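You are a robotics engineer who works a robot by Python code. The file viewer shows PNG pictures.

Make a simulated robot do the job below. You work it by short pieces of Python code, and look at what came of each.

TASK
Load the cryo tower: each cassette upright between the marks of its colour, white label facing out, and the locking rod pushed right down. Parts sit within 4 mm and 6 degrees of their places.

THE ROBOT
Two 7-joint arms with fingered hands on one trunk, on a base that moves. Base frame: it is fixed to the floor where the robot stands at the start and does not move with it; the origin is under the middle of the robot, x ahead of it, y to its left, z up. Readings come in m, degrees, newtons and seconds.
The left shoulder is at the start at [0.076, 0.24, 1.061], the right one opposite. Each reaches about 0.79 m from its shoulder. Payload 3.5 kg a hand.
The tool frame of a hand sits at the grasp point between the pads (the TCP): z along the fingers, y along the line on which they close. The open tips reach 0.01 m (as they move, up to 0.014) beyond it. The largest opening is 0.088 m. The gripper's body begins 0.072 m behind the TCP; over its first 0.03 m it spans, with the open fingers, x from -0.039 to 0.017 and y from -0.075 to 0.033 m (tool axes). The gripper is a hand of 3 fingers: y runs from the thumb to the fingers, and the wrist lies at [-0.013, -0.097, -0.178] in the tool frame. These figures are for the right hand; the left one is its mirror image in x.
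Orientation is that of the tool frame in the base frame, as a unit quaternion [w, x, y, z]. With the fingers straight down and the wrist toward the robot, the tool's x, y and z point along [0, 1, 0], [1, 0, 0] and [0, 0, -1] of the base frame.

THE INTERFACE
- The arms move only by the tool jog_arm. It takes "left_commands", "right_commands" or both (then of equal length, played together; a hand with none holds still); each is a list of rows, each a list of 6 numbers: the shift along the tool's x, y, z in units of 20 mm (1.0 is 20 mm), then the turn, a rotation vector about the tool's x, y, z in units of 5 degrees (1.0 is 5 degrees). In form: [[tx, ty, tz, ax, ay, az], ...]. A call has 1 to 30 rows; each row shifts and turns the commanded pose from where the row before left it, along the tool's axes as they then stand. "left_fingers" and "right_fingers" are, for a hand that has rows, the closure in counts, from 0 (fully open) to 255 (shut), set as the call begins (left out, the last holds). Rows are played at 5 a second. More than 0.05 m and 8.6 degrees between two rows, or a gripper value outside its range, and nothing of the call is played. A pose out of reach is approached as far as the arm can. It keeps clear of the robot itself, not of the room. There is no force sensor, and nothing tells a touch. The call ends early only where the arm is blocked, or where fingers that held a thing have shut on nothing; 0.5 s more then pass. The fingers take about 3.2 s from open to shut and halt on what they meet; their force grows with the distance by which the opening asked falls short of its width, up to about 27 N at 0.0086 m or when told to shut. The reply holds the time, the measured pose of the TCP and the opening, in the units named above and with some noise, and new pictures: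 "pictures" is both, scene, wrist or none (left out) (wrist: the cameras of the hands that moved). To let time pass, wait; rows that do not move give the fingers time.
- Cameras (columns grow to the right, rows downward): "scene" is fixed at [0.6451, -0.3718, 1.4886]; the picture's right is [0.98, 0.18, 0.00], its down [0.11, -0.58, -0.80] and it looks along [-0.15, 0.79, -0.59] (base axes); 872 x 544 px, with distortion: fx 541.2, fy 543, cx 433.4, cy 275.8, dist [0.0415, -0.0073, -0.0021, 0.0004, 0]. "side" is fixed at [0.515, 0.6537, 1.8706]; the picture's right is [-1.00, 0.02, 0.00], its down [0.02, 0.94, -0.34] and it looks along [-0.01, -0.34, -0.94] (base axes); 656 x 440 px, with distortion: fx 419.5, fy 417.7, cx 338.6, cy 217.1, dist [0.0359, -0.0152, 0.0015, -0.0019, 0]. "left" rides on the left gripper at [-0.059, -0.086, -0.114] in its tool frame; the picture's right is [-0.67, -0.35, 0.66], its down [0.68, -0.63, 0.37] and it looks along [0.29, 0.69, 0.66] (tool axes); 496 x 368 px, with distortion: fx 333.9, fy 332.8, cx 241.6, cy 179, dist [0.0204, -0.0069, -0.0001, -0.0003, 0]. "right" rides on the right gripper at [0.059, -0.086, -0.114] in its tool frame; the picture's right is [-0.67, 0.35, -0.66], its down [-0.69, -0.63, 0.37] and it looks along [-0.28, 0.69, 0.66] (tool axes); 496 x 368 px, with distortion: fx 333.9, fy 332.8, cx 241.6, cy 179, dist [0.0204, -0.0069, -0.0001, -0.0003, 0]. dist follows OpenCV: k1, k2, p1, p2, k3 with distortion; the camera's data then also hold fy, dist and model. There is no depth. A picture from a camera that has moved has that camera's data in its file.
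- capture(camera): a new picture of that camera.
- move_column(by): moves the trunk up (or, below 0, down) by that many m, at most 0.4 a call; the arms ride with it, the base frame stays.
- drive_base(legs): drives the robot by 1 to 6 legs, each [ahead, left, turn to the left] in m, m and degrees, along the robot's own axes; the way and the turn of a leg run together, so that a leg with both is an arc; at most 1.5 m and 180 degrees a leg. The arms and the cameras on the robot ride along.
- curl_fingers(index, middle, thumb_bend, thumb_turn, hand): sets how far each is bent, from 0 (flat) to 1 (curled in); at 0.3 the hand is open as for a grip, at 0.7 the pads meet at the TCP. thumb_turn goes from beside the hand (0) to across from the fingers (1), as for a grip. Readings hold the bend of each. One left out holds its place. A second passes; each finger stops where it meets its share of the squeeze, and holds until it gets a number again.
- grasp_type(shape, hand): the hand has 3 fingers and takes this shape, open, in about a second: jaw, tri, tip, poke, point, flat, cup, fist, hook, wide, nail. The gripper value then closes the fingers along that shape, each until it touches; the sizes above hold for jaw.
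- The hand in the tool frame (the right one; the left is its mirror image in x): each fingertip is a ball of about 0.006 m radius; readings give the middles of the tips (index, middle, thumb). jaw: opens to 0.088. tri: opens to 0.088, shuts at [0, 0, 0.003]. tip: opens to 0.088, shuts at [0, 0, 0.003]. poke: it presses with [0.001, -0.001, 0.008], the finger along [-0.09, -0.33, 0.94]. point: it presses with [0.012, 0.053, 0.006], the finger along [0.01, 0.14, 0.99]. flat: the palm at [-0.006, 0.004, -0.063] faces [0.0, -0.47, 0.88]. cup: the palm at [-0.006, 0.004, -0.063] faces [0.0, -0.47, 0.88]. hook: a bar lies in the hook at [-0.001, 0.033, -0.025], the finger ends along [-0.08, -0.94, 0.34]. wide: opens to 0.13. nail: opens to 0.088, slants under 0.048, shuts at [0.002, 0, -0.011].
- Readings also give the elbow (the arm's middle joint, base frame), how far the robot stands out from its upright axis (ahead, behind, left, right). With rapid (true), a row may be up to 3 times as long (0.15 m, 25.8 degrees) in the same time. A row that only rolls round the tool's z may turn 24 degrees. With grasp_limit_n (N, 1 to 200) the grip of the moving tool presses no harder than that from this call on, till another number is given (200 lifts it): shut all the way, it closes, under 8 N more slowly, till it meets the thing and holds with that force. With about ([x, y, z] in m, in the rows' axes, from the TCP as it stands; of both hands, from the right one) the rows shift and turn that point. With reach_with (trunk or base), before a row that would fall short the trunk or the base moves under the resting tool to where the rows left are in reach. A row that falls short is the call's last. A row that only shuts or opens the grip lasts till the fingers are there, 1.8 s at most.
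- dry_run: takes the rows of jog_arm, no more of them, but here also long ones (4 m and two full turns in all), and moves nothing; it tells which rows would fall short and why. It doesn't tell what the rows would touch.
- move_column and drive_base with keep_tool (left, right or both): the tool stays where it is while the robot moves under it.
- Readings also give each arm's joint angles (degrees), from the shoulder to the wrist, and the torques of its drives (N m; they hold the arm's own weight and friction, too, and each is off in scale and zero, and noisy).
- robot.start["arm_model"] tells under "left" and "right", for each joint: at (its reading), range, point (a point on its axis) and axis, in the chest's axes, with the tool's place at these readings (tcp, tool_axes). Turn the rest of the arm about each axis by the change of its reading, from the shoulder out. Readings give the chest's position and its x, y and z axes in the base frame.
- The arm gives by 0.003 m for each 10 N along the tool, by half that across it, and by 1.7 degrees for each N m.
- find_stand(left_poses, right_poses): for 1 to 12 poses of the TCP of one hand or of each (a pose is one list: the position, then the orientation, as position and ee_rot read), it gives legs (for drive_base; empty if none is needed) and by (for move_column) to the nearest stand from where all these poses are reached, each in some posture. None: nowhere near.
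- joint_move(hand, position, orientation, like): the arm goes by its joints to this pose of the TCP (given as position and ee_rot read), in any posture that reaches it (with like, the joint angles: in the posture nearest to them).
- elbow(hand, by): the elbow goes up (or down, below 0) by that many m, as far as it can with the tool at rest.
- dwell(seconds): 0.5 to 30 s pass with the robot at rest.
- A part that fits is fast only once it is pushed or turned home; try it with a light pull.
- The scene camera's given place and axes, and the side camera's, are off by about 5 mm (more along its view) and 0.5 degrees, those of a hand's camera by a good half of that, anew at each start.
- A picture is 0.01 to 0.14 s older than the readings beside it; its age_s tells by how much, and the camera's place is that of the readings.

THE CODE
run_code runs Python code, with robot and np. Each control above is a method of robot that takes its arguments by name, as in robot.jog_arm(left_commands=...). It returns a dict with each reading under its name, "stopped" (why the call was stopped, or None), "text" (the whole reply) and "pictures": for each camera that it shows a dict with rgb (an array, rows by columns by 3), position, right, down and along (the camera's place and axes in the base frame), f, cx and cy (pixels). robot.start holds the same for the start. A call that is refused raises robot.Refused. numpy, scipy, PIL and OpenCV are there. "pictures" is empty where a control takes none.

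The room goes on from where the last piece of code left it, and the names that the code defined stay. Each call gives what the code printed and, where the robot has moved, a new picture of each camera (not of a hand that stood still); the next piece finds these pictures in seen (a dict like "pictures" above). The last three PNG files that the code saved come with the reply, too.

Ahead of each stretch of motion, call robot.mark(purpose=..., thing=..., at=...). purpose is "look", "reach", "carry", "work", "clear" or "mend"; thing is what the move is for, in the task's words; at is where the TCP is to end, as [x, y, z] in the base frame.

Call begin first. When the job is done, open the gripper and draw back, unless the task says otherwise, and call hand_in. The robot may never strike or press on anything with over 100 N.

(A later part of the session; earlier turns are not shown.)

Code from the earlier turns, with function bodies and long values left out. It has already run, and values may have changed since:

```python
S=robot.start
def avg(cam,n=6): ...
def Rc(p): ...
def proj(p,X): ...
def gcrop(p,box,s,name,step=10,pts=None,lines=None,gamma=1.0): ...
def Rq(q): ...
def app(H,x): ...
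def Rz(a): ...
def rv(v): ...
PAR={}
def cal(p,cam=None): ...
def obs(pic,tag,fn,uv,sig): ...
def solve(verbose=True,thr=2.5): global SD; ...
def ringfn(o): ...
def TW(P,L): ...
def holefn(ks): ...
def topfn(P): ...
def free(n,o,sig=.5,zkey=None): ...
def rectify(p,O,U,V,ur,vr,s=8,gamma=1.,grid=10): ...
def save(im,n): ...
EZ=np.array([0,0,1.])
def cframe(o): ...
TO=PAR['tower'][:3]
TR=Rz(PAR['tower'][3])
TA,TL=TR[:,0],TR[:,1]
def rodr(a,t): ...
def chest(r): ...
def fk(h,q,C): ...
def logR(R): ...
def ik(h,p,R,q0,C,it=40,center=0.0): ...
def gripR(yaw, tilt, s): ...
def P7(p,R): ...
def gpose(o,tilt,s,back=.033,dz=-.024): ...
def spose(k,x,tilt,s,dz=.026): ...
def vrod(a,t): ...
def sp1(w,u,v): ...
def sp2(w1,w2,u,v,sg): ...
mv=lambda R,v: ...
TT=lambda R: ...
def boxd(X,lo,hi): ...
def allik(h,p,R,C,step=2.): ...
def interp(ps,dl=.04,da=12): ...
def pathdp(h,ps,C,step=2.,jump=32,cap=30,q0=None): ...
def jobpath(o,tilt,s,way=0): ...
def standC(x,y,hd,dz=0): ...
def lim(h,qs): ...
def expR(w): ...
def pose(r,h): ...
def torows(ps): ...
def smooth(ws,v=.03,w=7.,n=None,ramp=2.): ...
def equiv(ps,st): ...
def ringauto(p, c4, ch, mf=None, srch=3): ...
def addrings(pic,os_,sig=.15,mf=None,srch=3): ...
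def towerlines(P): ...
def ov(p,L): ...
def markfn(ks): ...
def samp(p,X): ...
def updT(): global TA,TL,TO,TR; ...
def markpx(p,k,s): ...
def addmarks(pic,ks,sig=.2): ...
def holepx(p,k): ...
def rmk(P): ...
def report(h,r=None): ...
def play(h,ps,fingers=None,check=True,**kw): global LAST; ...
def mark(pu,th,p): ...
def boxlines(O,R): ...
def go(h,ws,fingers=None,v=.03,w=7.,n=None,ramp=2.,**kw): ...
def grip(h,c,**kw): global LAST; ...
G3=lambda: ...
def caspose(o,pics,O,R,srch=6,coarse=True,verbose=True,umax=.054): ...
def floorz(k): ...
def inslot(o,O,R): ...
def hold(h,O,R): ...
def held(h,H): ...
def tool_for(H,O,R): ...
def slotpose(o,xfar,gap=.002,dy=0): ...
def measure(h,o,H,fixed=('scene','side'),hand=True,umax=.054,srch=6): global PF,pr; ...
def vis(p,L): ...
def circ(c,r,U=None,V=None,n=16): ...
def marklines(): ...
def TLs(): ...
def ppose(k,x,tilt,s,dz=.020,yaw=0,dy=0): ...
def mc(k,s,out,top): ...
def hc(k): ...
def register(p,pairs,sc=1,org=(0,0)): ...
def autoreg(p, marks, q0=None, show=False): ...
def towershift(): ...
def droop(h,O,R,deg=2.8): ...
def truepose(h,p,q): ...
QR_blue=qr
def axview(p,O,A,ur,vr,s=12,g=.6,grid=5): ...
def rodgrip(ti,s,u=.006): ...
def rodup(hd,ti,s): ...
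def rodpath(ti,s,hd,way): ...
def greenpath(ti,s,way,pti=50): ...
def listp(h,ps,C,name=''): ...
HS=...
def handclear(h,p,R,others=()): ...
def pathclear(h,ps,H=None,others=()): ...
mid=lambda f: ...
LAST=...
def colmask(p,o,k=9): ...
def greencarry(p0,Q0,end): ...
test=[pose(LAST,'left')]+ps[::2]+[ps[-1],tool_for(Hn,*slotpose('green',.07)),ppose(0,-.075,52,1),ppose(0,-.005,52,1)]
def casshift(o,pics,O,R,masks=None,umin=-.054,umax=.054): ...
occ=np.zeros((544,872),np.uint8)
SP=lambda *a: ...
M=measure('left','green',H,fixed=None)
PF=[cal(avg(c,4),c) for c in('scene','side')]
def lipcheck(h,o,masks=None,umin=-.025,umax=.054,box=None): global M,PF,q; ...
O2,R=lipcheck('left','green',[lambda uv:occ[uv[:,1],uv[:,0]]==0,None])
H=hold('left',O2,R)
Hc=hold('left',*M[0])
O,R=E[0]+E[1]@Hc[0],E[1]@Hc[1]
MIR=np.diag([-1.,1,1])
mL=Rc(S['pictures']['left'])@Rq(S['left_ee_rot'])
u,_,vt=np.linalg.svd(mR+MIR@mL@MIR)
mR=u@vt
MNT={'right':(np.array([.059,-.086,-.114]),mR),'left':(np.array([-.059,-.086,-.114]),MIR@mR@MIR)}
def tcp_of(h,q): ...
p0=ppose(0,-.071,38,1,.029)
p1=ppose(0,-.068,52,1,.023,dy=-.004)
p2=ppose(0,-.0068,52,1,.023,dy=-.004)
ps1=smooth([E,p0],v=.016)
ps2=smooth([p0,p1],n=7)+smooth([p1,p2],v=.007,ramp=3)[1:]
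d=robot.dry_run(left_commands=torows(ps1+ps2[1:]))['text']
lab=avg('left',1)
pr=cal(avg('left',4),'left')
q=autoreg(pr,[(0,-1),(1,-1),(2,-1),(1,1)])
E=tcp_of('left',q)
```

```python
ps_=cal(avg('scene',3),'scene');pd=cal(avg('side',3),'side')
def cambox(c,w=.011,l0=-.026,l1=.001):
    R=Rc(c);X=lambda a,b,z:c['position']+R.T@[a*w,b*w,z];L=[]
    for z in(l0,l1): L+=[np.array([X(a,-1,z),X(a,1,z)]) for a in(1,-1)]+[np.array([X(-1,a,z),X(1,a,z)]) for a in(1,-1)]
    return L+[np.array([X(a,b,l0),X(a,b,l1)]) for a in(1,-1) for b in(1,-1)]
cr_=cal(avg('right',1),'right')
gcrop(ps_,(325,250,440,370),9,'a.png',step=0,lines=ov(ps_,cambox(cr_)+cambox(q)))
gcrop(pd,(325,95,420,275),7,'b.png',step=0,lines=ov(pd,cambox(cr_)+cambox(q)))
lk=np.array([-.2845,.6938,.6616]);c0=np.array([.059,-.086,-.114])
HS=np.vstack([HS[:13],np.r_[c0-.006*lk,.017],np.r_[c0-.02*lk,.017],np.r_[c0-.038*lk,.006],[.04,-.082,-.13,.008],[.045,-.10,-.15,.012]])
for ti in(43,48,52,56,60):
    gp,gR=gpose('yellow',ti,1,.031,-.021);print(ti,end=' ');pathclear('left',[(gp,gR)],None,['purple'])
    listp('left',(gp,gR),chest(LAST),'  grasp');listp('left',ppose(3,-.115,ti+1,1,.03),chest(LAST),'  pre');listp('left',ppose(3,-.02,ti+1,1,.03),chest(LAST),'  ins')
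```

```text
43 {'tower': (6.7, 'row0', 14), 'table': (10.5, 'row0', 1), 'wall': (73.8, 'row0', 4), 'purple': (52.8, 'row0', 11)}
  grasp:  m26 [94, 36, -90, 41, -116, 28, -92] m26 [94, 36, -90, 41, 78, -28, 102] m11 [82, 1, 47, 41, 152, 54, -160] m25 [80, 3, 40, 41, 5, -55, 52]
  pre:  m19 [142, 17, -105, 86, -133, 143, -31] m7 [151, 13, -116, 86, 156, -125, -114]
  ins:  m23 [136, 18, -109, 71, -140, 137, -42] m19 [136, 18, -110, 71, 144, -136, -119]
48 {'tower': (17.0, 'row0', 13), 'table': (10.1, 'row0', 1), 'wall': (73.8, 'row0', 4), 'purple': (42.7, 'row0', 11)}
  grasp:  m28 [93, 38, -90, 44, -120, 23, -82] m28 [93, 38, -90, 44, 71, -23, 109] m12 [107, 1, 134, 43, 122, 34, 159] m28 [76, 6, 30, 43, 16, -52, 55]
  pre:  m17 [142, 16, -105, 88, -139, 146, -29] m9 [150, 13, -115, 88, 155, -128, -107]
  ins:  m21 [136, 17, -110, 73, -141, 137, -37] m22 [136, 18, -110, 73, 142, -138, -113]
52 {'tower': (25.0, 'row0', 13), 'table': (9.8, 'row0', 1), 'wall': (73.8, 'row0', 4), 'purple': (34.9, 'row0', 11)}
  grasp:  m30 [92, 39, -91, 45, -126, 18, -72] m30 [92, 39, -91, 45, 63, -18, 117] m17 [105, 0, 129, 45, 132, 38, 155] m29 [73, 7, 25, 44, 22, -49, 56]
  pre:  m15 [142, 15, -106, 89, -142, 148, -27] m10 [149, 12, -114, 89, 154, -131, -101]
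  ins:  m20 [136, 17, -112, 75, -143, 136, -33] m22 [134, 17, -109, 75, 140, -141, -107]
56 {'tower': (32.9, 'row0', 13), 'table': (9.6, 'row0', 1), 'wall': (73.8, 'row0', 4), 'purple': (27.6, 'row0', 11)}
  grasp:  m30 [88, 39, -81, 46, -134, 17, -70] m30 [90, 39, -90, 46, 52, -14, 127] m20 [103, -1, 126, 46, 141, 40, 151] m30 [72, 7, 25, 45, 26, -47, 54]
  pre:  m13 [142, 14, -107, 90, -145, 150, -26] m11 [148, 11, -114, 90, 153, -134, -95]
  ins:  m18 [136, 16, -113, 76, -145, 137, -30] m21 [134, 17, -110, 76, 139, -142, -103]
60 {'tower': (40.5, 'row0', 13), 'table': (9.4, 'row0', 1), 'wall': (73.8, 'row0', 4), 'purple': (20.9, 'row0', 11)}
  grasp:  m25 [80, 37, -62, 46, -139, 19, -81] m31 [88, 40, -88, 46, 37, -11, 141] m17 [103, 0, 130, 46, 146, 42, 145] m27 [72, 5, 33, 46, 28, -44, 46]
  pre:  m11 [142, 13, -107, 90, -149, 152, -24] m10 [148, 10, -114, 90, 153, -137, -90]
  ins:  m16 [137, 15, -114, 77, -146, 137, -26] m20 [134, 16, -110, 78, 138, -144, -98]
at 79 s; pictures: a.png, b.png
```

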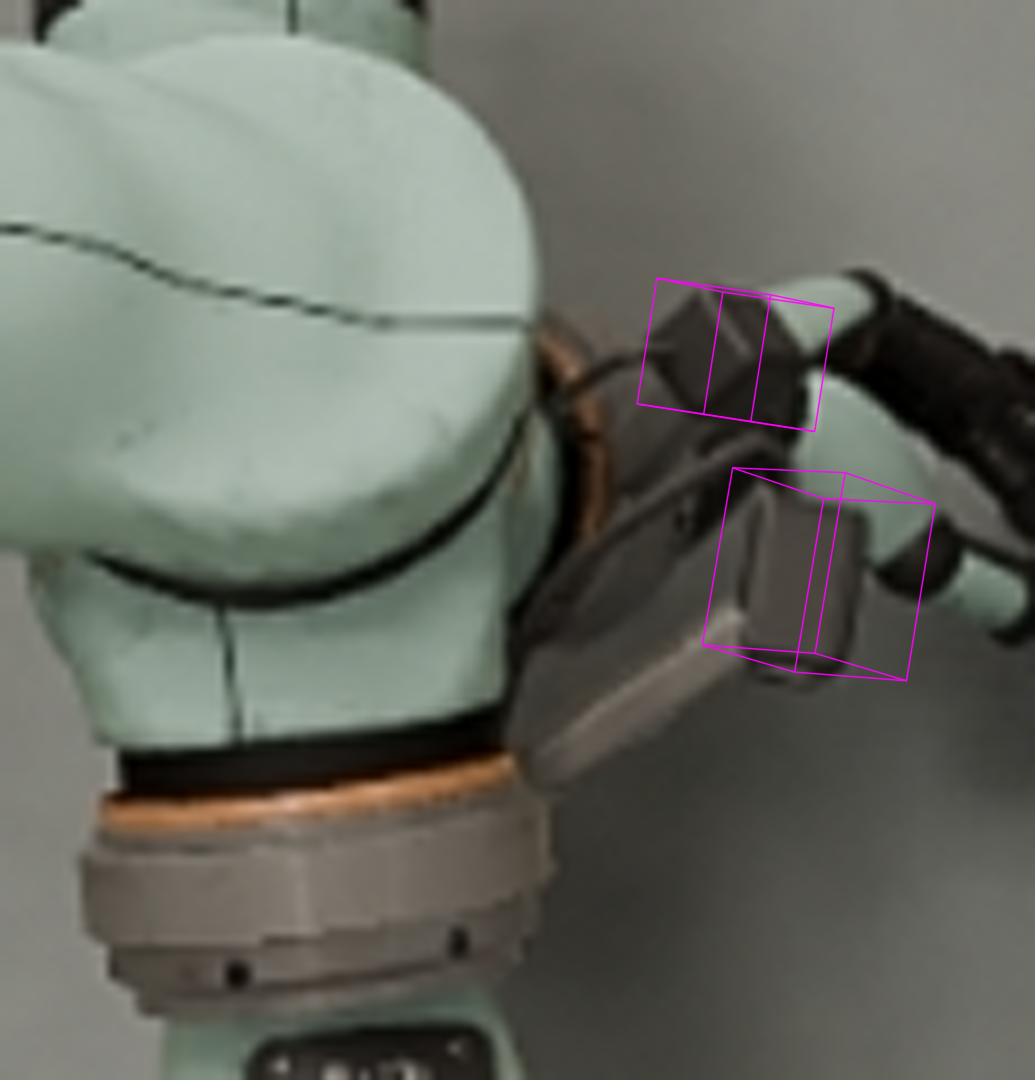

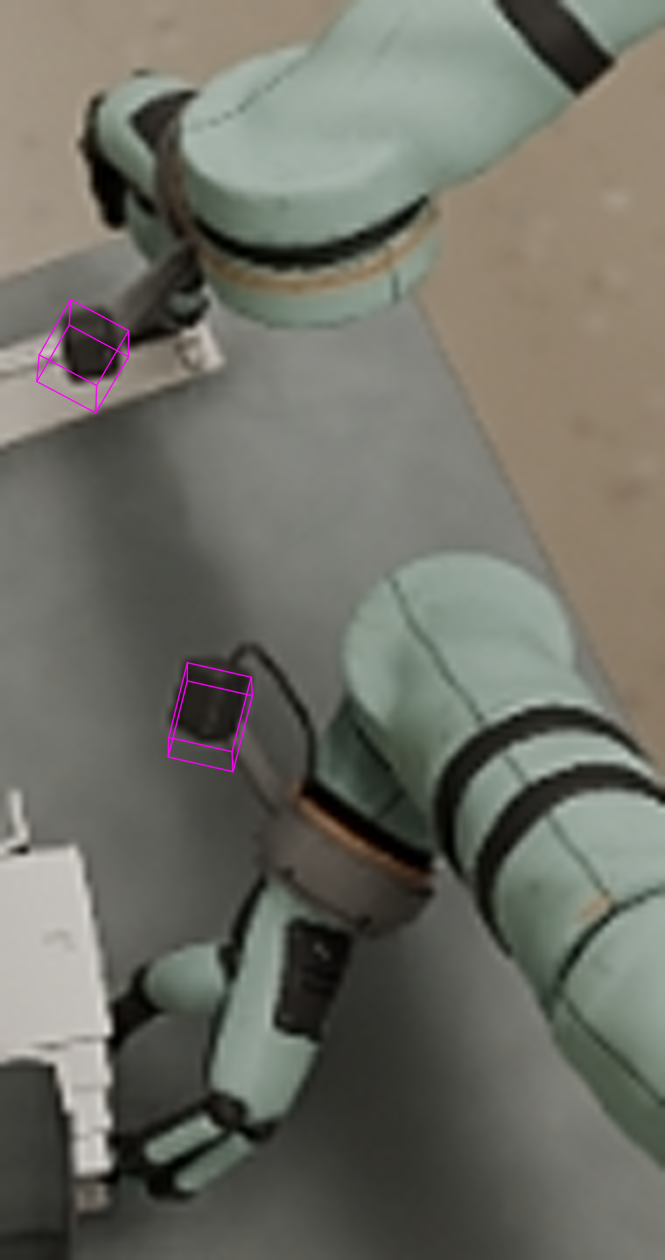

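```python
gp,gR=gpose('yellow',50,1,.031,-.019);p0,Q0=E;mid=lambda f:expR(f*logR(gR@Q0.T))@Q0
pre=(gp+[-.004,.008,.048],gR)
psY=smooth([(p0,Q0),(p0-.042*TA+.003*TL+.003*EZ,mid(.02)),(np.array([.47,.47,.91]),mid(.42)),(np.array([.57,.525,.94]),mid(.8)),(np.array([.69,.515,.935]),mid(.98)),pre],v=[.018,.028,.028,.026,.02])
print(len(psY));pathclear('left',psY[4:],None,['purple','yellow'])
Hn=(gR.T@(cframe('yellow')[0]-gp),gR.T@Rz(PAR['yellow'][2]))
def yellowcarry(p0,Q0,end):
    m=lambda f:expR(f*logR(end[1]@Q0.T))@Q0
    return [(p0,Q0),(p0+[-.003,.008,.035],Q0),(np.array([.69,.54,.95]),m(.08)),(np.array([.55,.555,.99]),m(.33)),(np.array([.42,.48,1.02]),m(.72)),end]
ps=smooth(yellowcarry(gp,gR,tool_for(Hn,*slotpose('yellow',-.032,.003))),v=[.015,.024,.026,.026,.02]);print(len(ps));pathclear('left',ps,Hn,['purple'])
v,qs=pathdp('left',psY+ps,chest(LAST),step=1,jump=30,q0=LAST['left_joint angles']);print(v);print(np.round(qs[::4]))
test=psY[::3]+[psY[-1]]+ps[::2]+[ps[-1],tool_for(Hn,*slotpose('yellow',.07)),ppose(3,-.005,52,1)];print(len(test))
print(robot.dry_run(left_commands=torows(test))['text'])
```

```text
23
{'tower': (26.6, 'row0', 0), 'table': (16.3, 'row0', 1), 'wall': (74.8, 'row18', 4), 'purple': (65.5, 'row11', 4), 'yellow': (16.4, 'row18', 1)}
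28
{'tower': (21.0, 'row0', 13), 'table': (11.9, 'row0', 1), 'wall': (73.8, 'row3', 4), 'purple': (40.1, 'row0', 11), 'load-tower': (9.2, 'row22', 0), 'load-purple': (54.9, 'row7', 0)}
-1
Traceback (most recent call last):
  File "code54", line 11, in <module>
    v,qs=pathdp('left',psY+ps,chest(LAST),step=1,jump=30,q0=LAST['left_joint angles']);print(v);print(np.round(qs[::4]))
                                                                                                               ~~^^^^^
TypeError: 'NoneType' object is not subscriptable
at 79 s; pictures: none, as the robot has not moved
```

```python
def yellowcarry(p0,Q0,end):
    m=lambda f:expR(f*logR(end[1]@Q0.T))@Q0
    return [(p0,Q0),(p0+[-.003,.008,.035],Q0),(np.array([.69,.55,.95]),m(.08)),(np.array([.55,.57,.99]),m(.33)),(np.array([.41,.485,1.02]),m(.78)),end]
ps=smooth(yellowcarry(gp,gR,tool_for(Hn,*slotpose('yellow',-.034,.003))),v=[.015,.025,.028,.028,.02]);print(len(ps));pathclear('left',ps,Hn,['purple'])
for i,x in enumerate(psY+ps):
    if i%2==0:
        Q,Mg=allik('left',*x,chest(LAST),1);sel=(Q[:,5]>0)&(Q[:,2]<0)
        if sel.any(): j=np.argmax(Mg[sel]);print(i,x[0],int(Mg[sel][j]),np.round(Q[sel][j]))
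        else: print(i,x[0],'none')
test=psY[::3]+[psY[-1]]+ps[::2]+[ps[-1],tool_for(Hn,*slotpose('yellow',.07)),ppose(3,-.005,52,1)];print(len(test))
print(robot.dry_run(left_commands=torows(test))['text'])
```

```text
28
{'tower': (21.0, 'row0', 13), 'table': (11.9, 'row0', 1), 'wall': (73.8, 'row3', 4), 'purple': (40.1, 'row0', 11), 'load-tower': (14.0, 'row23', 0), 'load-purple': (50.3, 'row7', 0)}
0 [0.5189 0.3723 0.8471] 26 [ 119.    5. -121.   65. -137.  120.  -15.]
2 [0.4925 0.3694 0.8479] 25 [ 121.    5. -120.   71. -137.  122.  -12.]
4 [0.4748 0.3749 0.8547] 24 [ 123.    8. -118.   80. -139.  123.   -8.]
6 [0.471  0.4273 0.8858] 23 [ 132.   22. -123.  107. -141.  109.    2.]
8 [0.4711 0.4756 0.9131] 13 [ 141.   34. -134.  125. -150.   93.    9.]
10 [0.5106 0.5083 0.931 ] 17 [  54.   43.  -32.  127.  140.  130. -100.]
12 [0.5681 0.525  0.94  ] 0 [  50.   41.  -18.  116.  164.  102. -105.]
14 [0.6203 0.5232 0.9391] 4 [ 103.   71.  -95.  103. -160.   52.  -44.]
16 [0.6715 0.5181 0.9366] 17 [ 101.   66.  -93.   87. -146.   37.  -55.]
18 [0.7073 0.5086 0.9306] 30 [ 106.   58. -103.   74. -134.   26.  -57.]
20 [0.7341 0.4855 0.9126] 41 [ 104.   50. -104.   60. -122.   21.  -66.]
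22 [0.7453 0.4677 0.8985] 37 [  97.   45.  -91.   53. -122.   25.  -79.]
24 [0.7492 0.4599 0.8556] 30 [  93.   39.  -90.   45. -123.   21.  -78.]
26 [0.7468 0.4664 0.8818] 35 [  95.   43.  -89.   50. -123.   24.  -79.]
28 [0.7349 0.4926 0.9102] 40 [ 105.   50. -107.   61. -124.   20.  -61.]
30 [0.7082 0.5353 0.9373] 29 [ 107.   61. -105.   75. -135.   27.  -55.]
32 [0.6739 0.555  0.9577] 19 [ 109.   69. -103.   89. -145.   37.  -50.]
34 [0.6215 0.5647 0.9735] 9 [ 122.   75. -116.  105. -155.   50.  -36.]
36 [0.5641 0.5697 0.9867] 8 [  52.   41.   -9.  119.  156.  118. -116.]
38 [0.5103 0.5622 0.9992] 14 [  57.   46.  -19.  129.  133.  149. -120.]
40 [0.4529 0.5331 1.0117] 9 [ 159.   51. -137.  135. -139.   90.   -3.]
42 [0.4145 0.4964 1.0194] 13 [ 156.   42. -123.  130. -129.  107.   -4.]
44 [0.4067 0.4625 1.0201] 23 [ 146.   37. -110.  121. -135.  129.  -13.]
46 [0.4031 0.4253 1.0202] 26 [ 144.   29. -107.  110. -135.  137.  -17.]
48 [0.4011 0.3844 1.0202] 25 [ 145.   20. -108.   97. -131.  139.  -20.]
50 [0.4008 0.3582 1.0203] 16 [ 143.   15. -105.   89. -137.  146.  -27.]
26
left hand would fall short: row 4, 5 (row 4: joint 3, 5 at its end (1 is at the shoulder); short by 0.041 m and 8.0 degrees; another posture of the arm reaches the last pose; with reach_with the robot looks for a place from which the rows are in reach)
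left fingertips at the last pose, as now bent (base frame): [[0.524, 0.392, 1.01], [0.515, 0.392, 0.999], [0.525, 0.364, 1.007]]
at 79 s; pictures: scene, side
```

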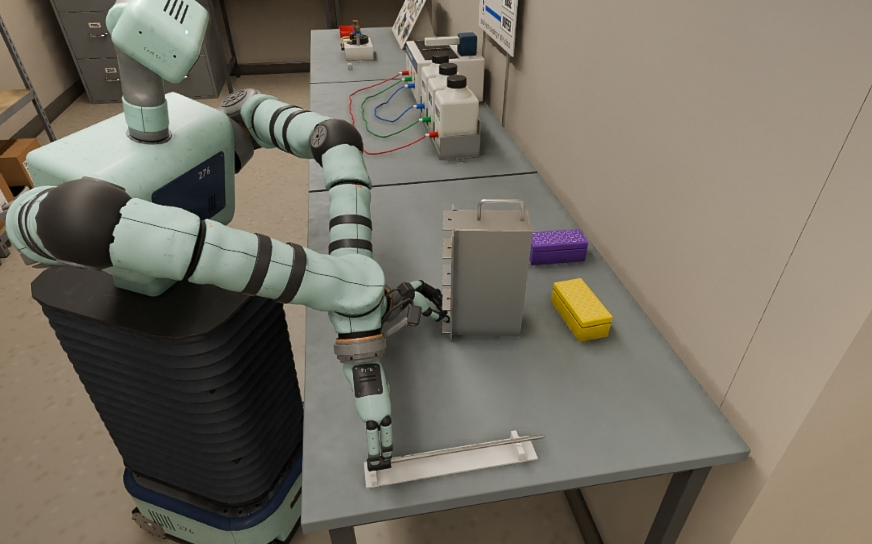

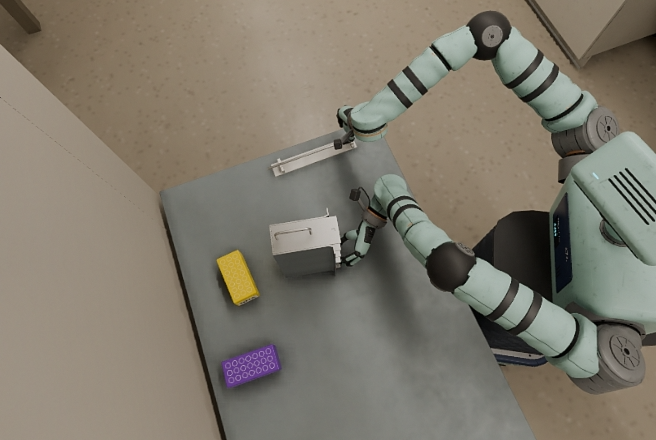

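```python
YW=lambda f,ti:gripR(PAR['tower'][3]+(PAR['yellow'][2]-PAR['tower'][3])*f,ti,1)
psY=smooth([(p0,Q0),(p0-.042*TA+.003*TL+.003*EZ,YW(.01,50)),(np.array([.47,.47,.915]),YW(.32,42)),(np.array([.57,.55,.955]),YW(.6,40)),(np.array([.69,.53,.945]),YW(.9,46)),pre],v=[.018,.028,.028,.026,.02])
print(len(psY));pathclear('left',psY[4:],None,['purple','yellow'])
def yellowcarry(p0,Q0,end):
    m=lambda f:expR(f*logR(end[1]@Q0.T))@Q0
    return [(p0,Q0),(p0+[-.003,.008,.04],Q0),(np.array([.69,.53,.98]),m(.27)),(np.array([.56,.55,1.025]),m(.55)),(np.array([.415,.475,1.027]),m(.82)),end]
ps=smooth(yellowcarry(gp,gR,tool_for(Hn,*slotpose('yellow',-.034,.003))),v=[.015,.025,.028,.028,.02]);print(len(ps));pathclear('left',ps,Hn,['purple'])
v,qs=pathdp('left',psY+ps,chest(LAST),step=1,jump=30,q0=LAST['left_joint angles']);print(v)
if v>0: print(np.round(qs[::4]))
test=psY[::2]+[psY[-1]]+ps[::2]+[ps[-1],tool_for(Hn,*slotpose('yellow',.07))];print(len(test))
print(robot.dry_run(left_commands=torows(test))['text'])
```

```text
24
{'tower': (27.8, 'row0', 0), 'table': (17.0, 'row0', 1), 'wall': (74.4, 'row18', 4), 'purple': (67.0, 'row11', 1), 'yellow': (16.4, 'row19', 1)}
28
{'tower': (21.0, 'row0', 13), 'table': (11.9, 'row0', 1), 'wall': (73.8, 'row3', 4), 'purple': (40.1, 'row0', 11), 'load-tower': (12.2, 'row22', 0), 'load-purple': (78.0, 'row7', 0)}
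16.847476010763785
[[ 119.    5. -121.   65. -137.  120.  -15.]
 [ 123.    9. -117.   79. -136.  122.  -10.]
 [ 135.   40. -121.  119. -142.  104.  -11.]
 [ 137.   61. -129.  115. -146.   76.  -29.]
 [ 124.   62. -124.   90. -141.   40.  -40.]
 [ 115.   50. -123.   65. -123.   16.  -48.]
 [ 103.   36. -120.   45. -115.    9.  -52.]
 [ 111.   40. -127.   52. -113.    9.  -50.]
 [ 124.   55. -125.   81. -140.   38.  -32.]
 [ 139.   61. -129.  105. -146.   70.  -27.]
 [ 149.   57. -127.  124. -144.   99.  -18.]
 [ 150.   40. -115.  123. -132.  121.  -11.]
 [ 146.   25. -108.  104. -131.  135.  -18.]]
29
every row is in reach
left fingertips at the last pose, as now bent (base frame): [[0.508, 0.39, 1.021], [0.499, 0.389, 1.011], [0.509, 0.362, 1.018]]
at 79 s; pictures: scene, side
```

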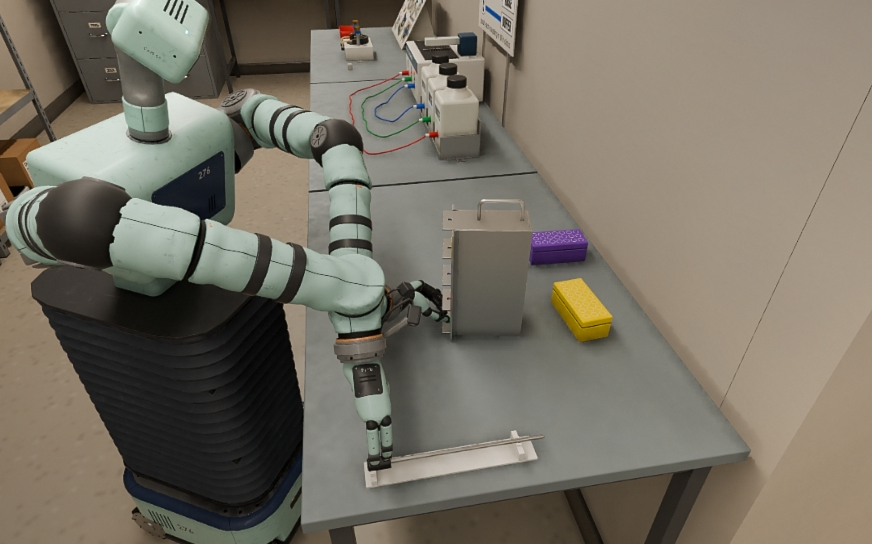

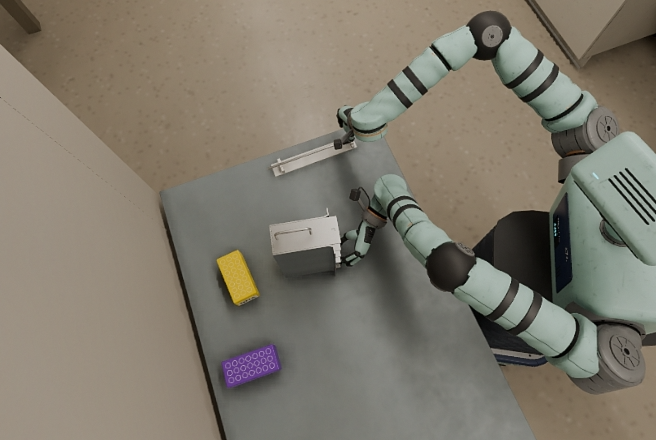

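```python
mark('reach','yellow cassette',gp)
play('left',psY,fingers=40)
pr=cal(avg('left',5),'left');O0,R0=cframe('yellow')[0],Rz(PAR['yellow'][2]);O,R=caspose('yellow',[pr],O0,R0,srch=9)
print((O-O0)@R0*1e3,np.degrees(logR(R0.T@R)));E=tcp_of('left',pr);print(E[0],LAST['left_position'])
gcrop(pr,(0,0,496,368),2,'a.png',step=0,lines=ov(pr,boxlines(O,R)))
```

```text
left t 83.8 stopped None pos [0.7475 0.4718 0.8973] err mm [ 2.2  4.1 -1.2] deg [-0.3  -0.03  0.11] w 0.076 q [107.1, 41.8, -116.6, 51.2, -109.0, 12.7, -63.9] tq [19.37, 4.26, 2.82, -4.11, -0.24, -0.15, -0.02] chest [-0.0419, 0.4227, 1.0673]
  fit left 12190 0.93
[-1.3692  0.6453  1.2728] [0.0262 0.0752 0.0529]
[0.7468 0.4722 0.8984] [0.7475, 0.4718, 0.8973]
at 84 s; pictures: scene, left, side, a.png
```

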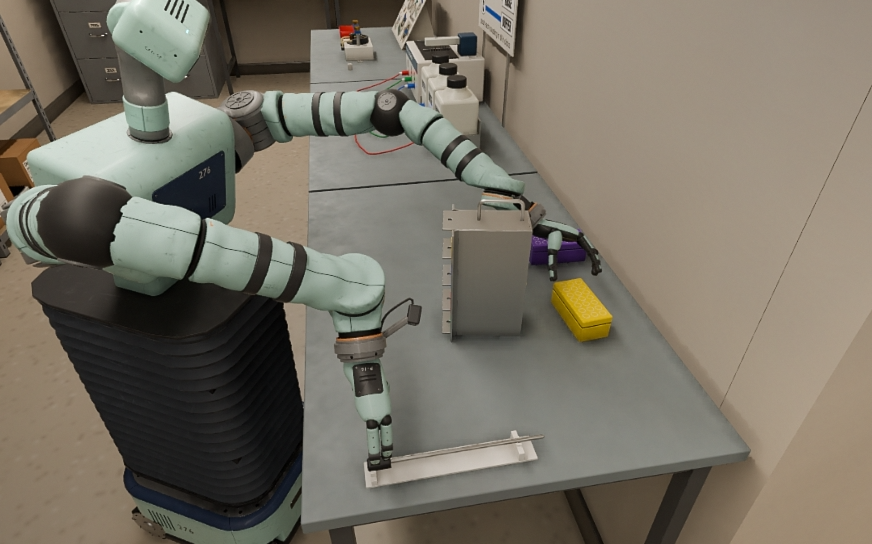

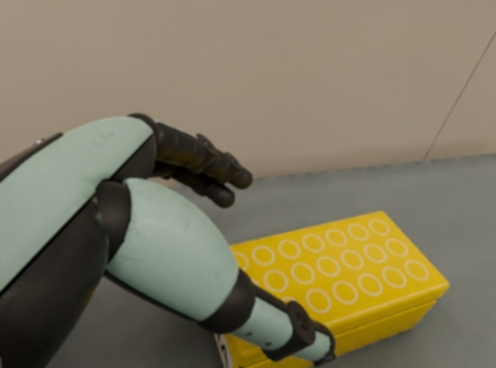

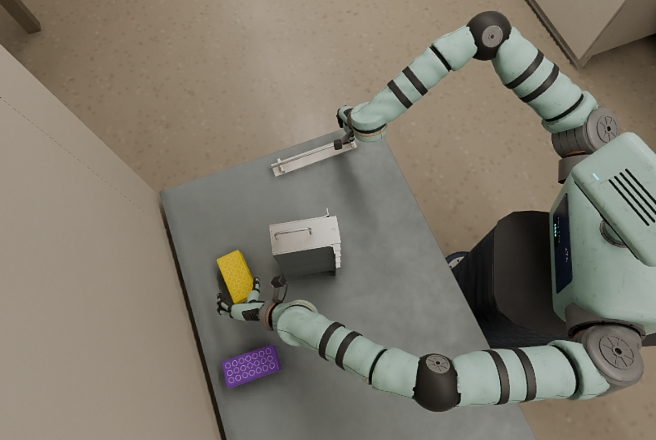

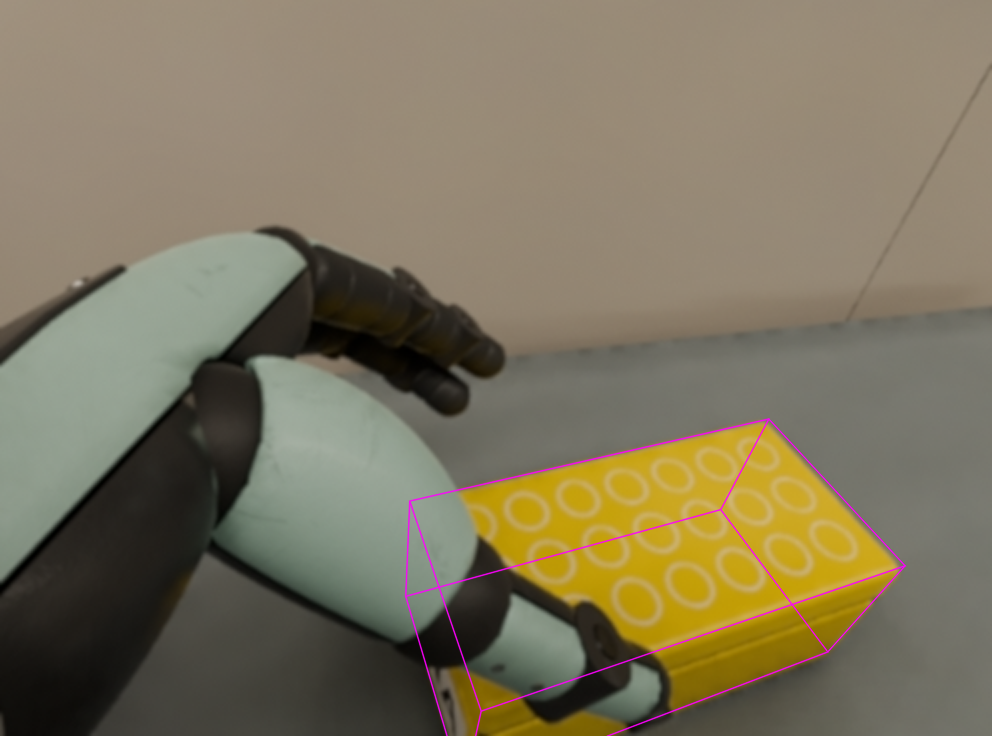

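```python
ps=smooth([E,(gp+(O-O0),gR)],v=.014);play('left',ps);grip('left',255)
pr=cal(avg('left',5),'left');O,R=caspose('yellow',[pr],O,R,srch=9);print((O-O0)@R0*1e3,np.degrees(logR(R0.T@R)))
E=tcp_of('left',pr);Hc=(E[1].T@(O-E[0]),E[1].T@R);print(Hc[0],E[0]);towershift()
```

```text
left t 85.6 stopped None pos [0.7506 0.4577 0.8524] err mm [ 1.3 -3.5  0.6] deg [-0.43  0.05  0.15] w 0.076 q [101.0, 35.8, -114.9, 43.0, -111.4, 10.4, -61.8] tq [20.14, 4.76, 2.46, -3.9, -0.17, -0.17, -0.02] chest [-0.0418, 0.4225, 1.0673]
left t 87.4 stopped None pos [0.7507 0.4577 0.8524] err mm [ 1.4 -3.5  0.6] deg [-0.3  -0.03  0.11] w 0.052 q [101.0, 35.7, -114.8, 42.9, -111.5, 10.4, -61.7] tq [20.32, 5.56, 2.43, -3.96, -0.17, -0.18, -0.04] chest [-0.0418, 0.4225, 1.0673]
[[-0.005, 0.0301, 0.0034], [0.0087, 0.0306, 0.003], [0.0002, -0.0338, 0.003]]
  fit left 18733 0.92
[-2.3544 -0.5998  1.0359] [-0.0349 -0.0315 -0.3175]
[-0.0327 -0.0016  0.0093] [0.7504 0.4596 0.8513]
tower shift px [('scene', 0.726, array([-0.15, -0.02], dtype=float32)), ('side', 0.999, array([-0.06, -0.  ], dtype=float32))]
at 87 s; pictures: scene, left, side
```

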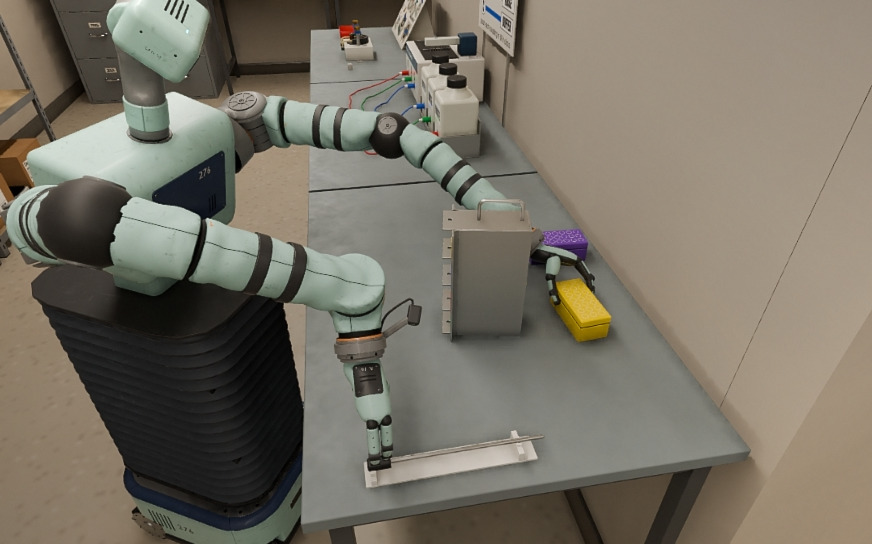

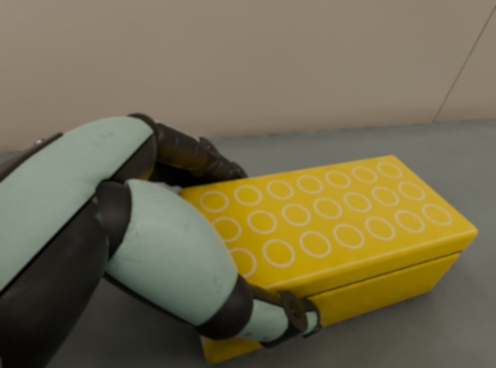

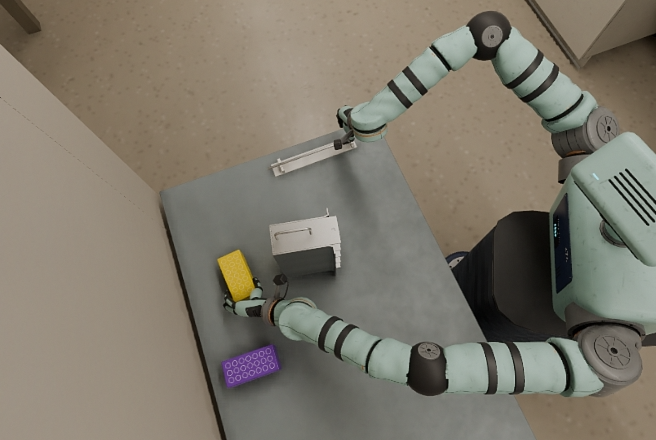

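```python
def yellowcarry(p0,Q0,end):
    m=lambda f:expR(f*logR(end[1]@Q0.T))@Q0
    return [(p0,Q0),(p0+[-.003,.008,.04],Q0),(np.array([.69,.53,.98]),m(.27)),(np.array([.55,.55,1.025]),m(.58)),(np.array([.402,.472,1.027]),m(.87)),end]
D=R@rv([0,1.2,0])@R.T;H=(E[1].T@(D@(O-E[0])),E[1].T@D@R)
ps=smooth(yellowcarry(E[0]-(O-O0),E[1],tool_for(H,*slotpose('yellow',-.034,.0025,.001))),v=[.015,.025,.028,.028,.02],ramp=3);print(len(ps));pathclear('left',ps,H,['purple'])
d=robot.dry_run(left_commands=torows(ps[::2]+[ps[-1],tool_for(H,*slotpose('yellow',.07)),ppose(3,-.07,52,1),ppose(3,-.005,52,1)]))['text'];assert d.startswith('every'),d
mark('carry','yellow cassette',tool_for(H,*slotpose('yellow',.072))[0])
play('left',ps)
M=measure('left','yellow',H,fixed=None,srch=9);O,R=M[0]
q=autoreg(pr,[(k,s) for k in(3,2) for s in(1,-1)]);Dq=Rc(q).T@Rc(pr);Oq,Rq_=q['position']+Dq@(O-pr['position']),Dq@R;inslot('yellow',Oq,Rq_)
PF=[cal(avg(c,5),c) for c in('scene','side')];O2=casshift('yellow',PF,Oq,R,umin=-.025);inslot('yellow',O2,R)
gcrop(q,(330,60,496,330),5,'a.png',gamma=.6,lines=ov(q,vis(q,TLs())))
gcrop(PF[0],(365,190,465,265),11,'b.png',step=0,lines=ov(PF[0],towerlines(PAR)+boxlines(O2,R)));towershift()
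```

```text
29
{'tower': (19.4, 'row0', 13), 'table': (11.5, 'row0', 1), 'wall': (72.1, 'row3', 4), 'purple': (40.3, 'row0', 11), 'load-tower': (17.3, 'row24', 0), 'load-purple': (77.9, 'row8', 0)}
left t 93.4 stopped None pos [0.3994 0.3627 1.0183] err mm [-3.9  1.7 -1.2] deg [ 0.18  0.02 -0.58] w 0.0476 q [148.4, 13.7, -112.0, 90.8, -123.4, 133.7, -17.4] tq [13.55, 8.3, 1.98, -4.39, -0.57, 0.16, -0.02] chest [-0.0437, 0.4208, 1.0672]
  fit left 18324 0.9
yellow bottom: far end [-40.4   4.9   2.6] label end [-160.4    5.5    2.8] roll,pitch,yaw [-0.27  0.11 -0.28]
cam shift (tower axes) [ 2.1948 -2.9239 -2.7638] deg [-0.0739  0.0044 -0.1134] n 34 med px 0.10930078389625576 0.13205238231313704
yellow bottom: far end [-38.    1.5  -0.3] label end [-158.     2.3   -0.1] roll,pitch,yaw [-0.34  0.11 -0.4 ]
  fit scene 661 0.57  fit side 356 0.9
yellow bottom: far end [-38.7   1.4   0.3] label end [-158.7    2.     0.5] roll,pitch,yaw [-0.27  0.11 -0.28]
tower shift px [('scene', 0.997, array([-0.01, -0.05], dtype=float32)), ('side', 1.0, array([-0.01,  0.01], dtype=float32))]
at 93 s; pictures: scene, left, side, a.png, b.png
```

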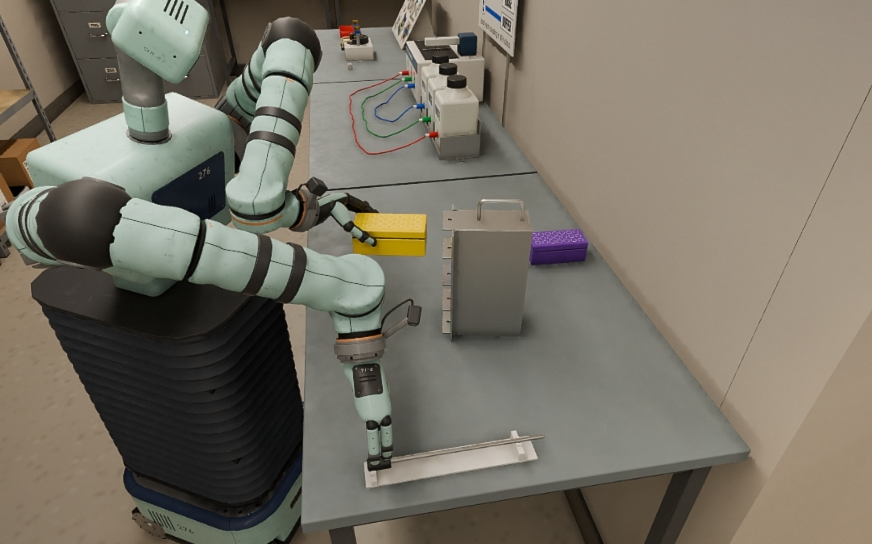

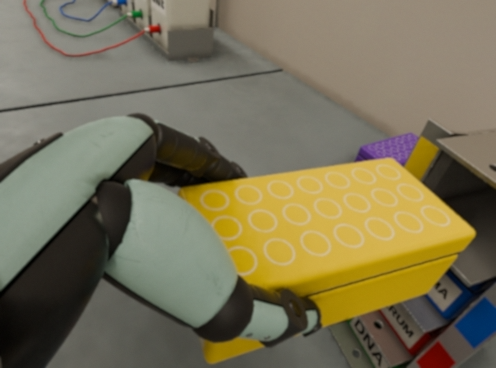

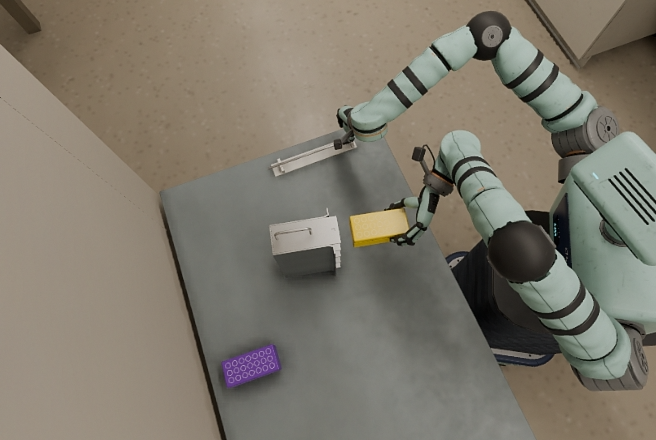

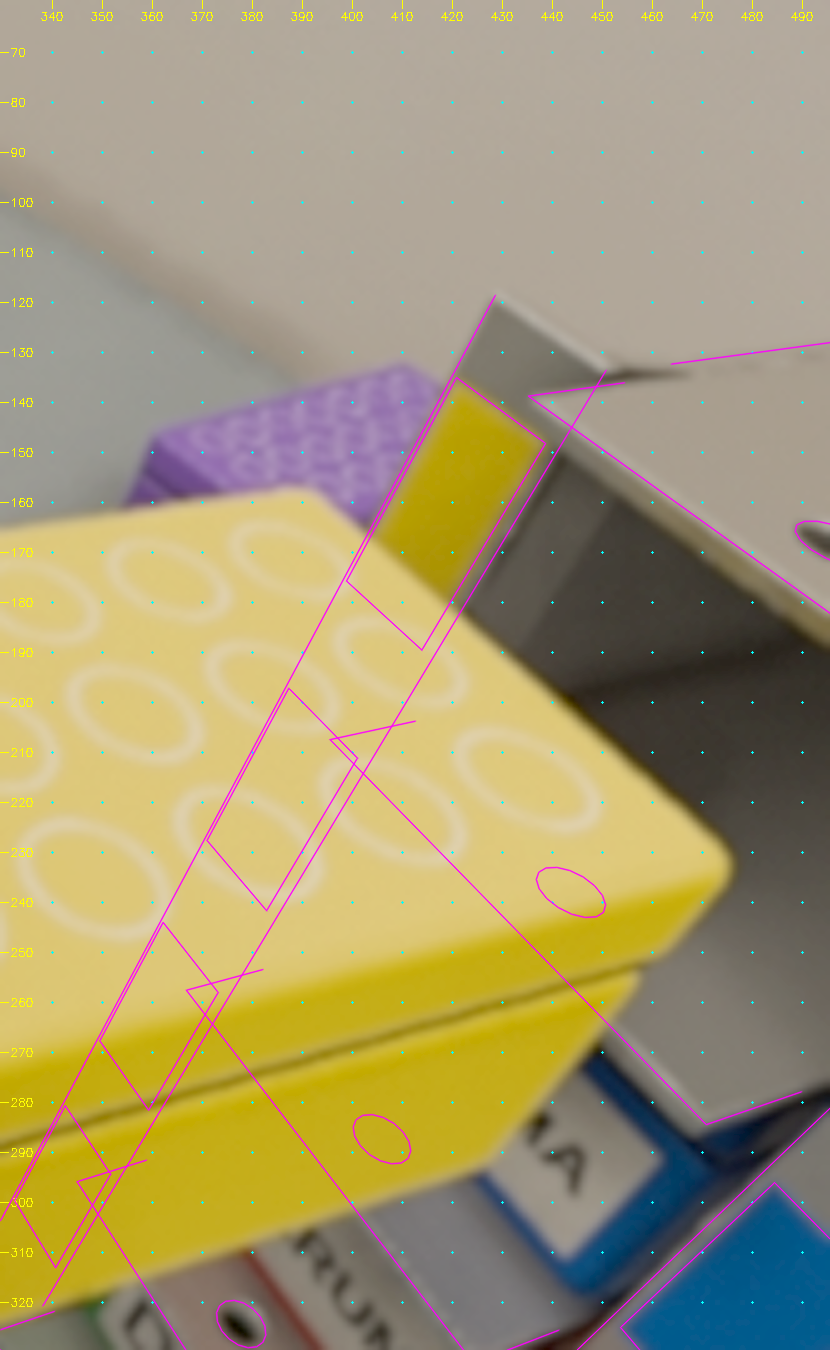

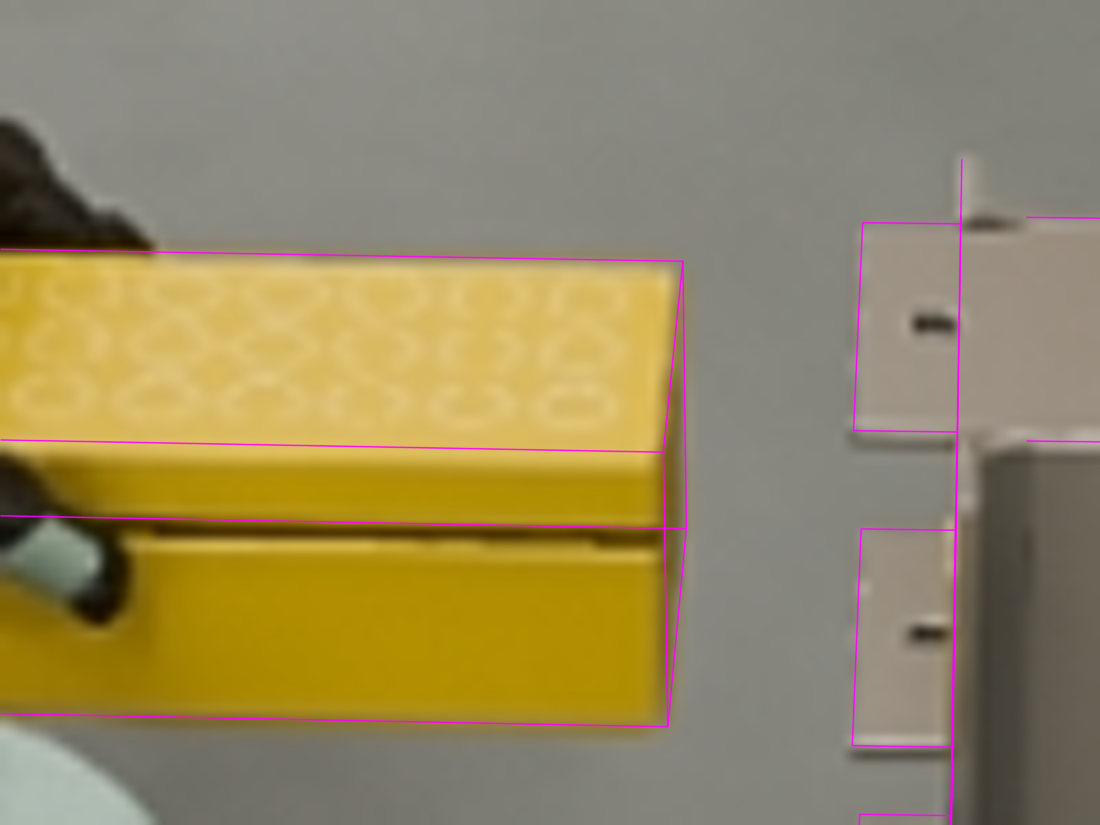

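```python
H=hold('left',(O2+Oq)/2,R);SP=lambda *a:tool_for(H,*slotpose('yellow',*a))
go('left',[SP(-.017,.0021)],v=.008,w=1.)
def ycheck():
    global M,q,PF
    M=measure('left','yellow',H,fixed=None,srch=9);O,R=M[0]
    q=autoreg(pr,[(3,1),(3,-1),(2,-1),(1,-1)]);Dq=Rc(q).T@Rc(pr);Oq,Rq_=q['position']+Dq@(O-pr['position']),Dq@R;inslot('yellow',Oq,Rq_)
    PF=[cal(avg(c,5),c) for c in('scene','side')];O2=casshift('yellow',PF,Oq,R,umin=-.025);inslot('yellow',O2,R);return (O2+Oq)/2,R
O,R=ycheck()
```

```text
left t 94.6 stopped None pos [0.4217 0.3645 1.0214] err mm [0.9 0.7 1.1] deg [-0.11 -0.08  0.43] w 0.0476 q [147.8, 13.7, -114.2, 87.3, -123.8, 132.3, -19.9] tq [14.27, 8.16, 2.05, -4.11, -0.56, 0.17, 0.03] chest [-0.0436, 0.4206, 1.0672]
  fit left 18332 0.87
yellow bottom: far end [-16.8   2.4   5.8] label end [-136.7    2.1    5.3] roll,pitch,yaw [-0.18 -0.25  0.15]
cam shift (tower axes) [ 1.1619 -2.2549 -2.1582] deg [ 0.154   0.2073 -0.0323] n 49 med px 0.19028216008169987 0.1544990940650288
yellow bottom: far end [-16.1   0.5   3.4] label end [-136.1    0.3    3.3] roll,pitch,yaw [-0.03 -0.04  0.12]
  fit scene 675 0.68  fit side 462 0.88
yellow bottom: far end [-16.7   0.2   3.7] label end [-136.7   -0.1    3.1] roll,pitch,yaw [-0.18 -0.25  0.15]
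at 95 s; pictures: scene, left, side
```

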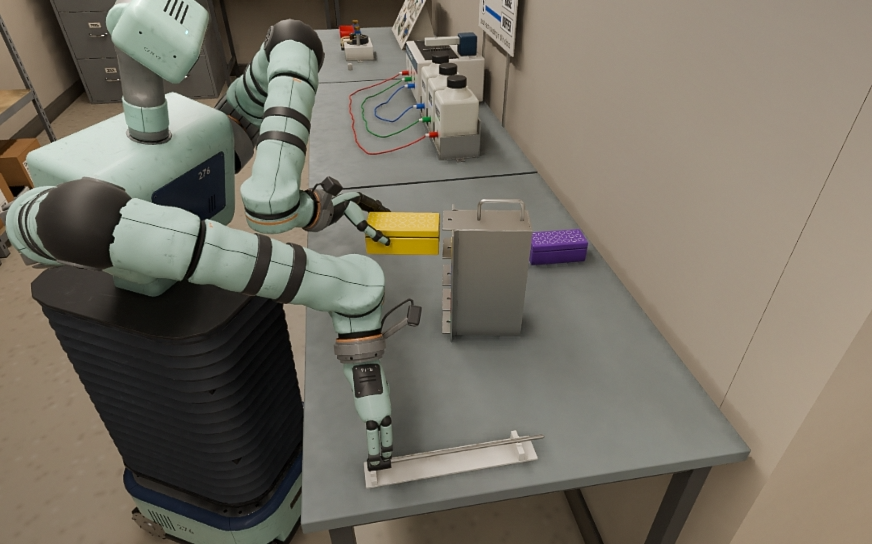

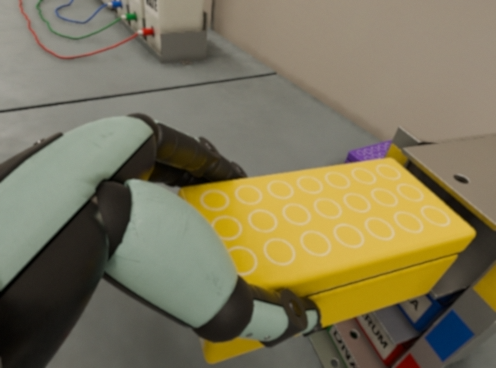

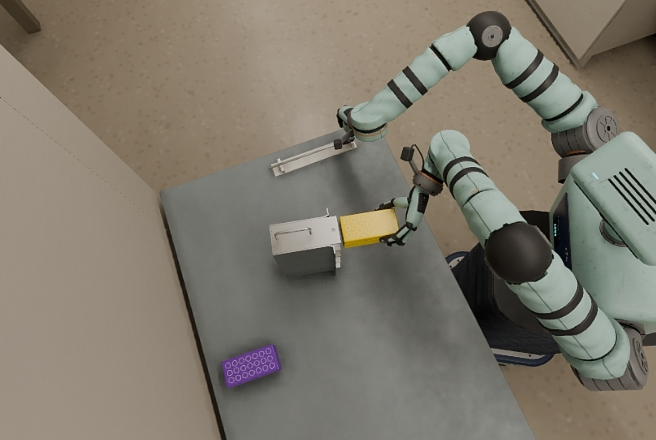

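```python
H=hold('left',O,R@rv([.07,.1,0]))
go('left',[SP(-.013,.0022),SP(-.004,.0021),SP(.042,.0018),SP(.071,.0006)],v=[.002,.004,.009,.009],w=1.)
pr=cal(avg('left',4),'left');q=autoreg(pr,[(3,1),(3,-1),(2,-1),(1,-1)]);E=tcp_of('left',q);print((E[0]-TO)@TR)
gcrop(q,(0,0,496,368),2,'a.png',step=0,gamma=.6,lines=ov(q,vis(q,TLs())));towershift()
```

```text
left t 98.0 stopped None pos [0.5072 0.3767 1.0202] err mm [-1.  -0.7  1.5] deg [-0.19 -0.17  0.1 ] w 0.0458 q [141.9, 14.0, -120.7, 73.7, -125.9, 124.5, -27.5] tq [14.68, 7.46, 1.53, -3.92, -0.36, 0.06, -0.03] chest [-0.044, 0.4206, 1.0673]
cam shift (tower axes) [ 2.4988 -6.6722  0.2962] deg [0.3013 0.2295 2.2004] n 36 med px 0.6641676287948192 -1.265594558806208
[-0.0206 -0.0008 -0.023 ]
tower shift px [('scene', 0.988, array([-0.02, -0.1 ], dtype=float32)), ('side', 0.999, array([-0.02,  0.05], dtype=float32))]
at 98 s; pictures: scene, left, side, a.png
```

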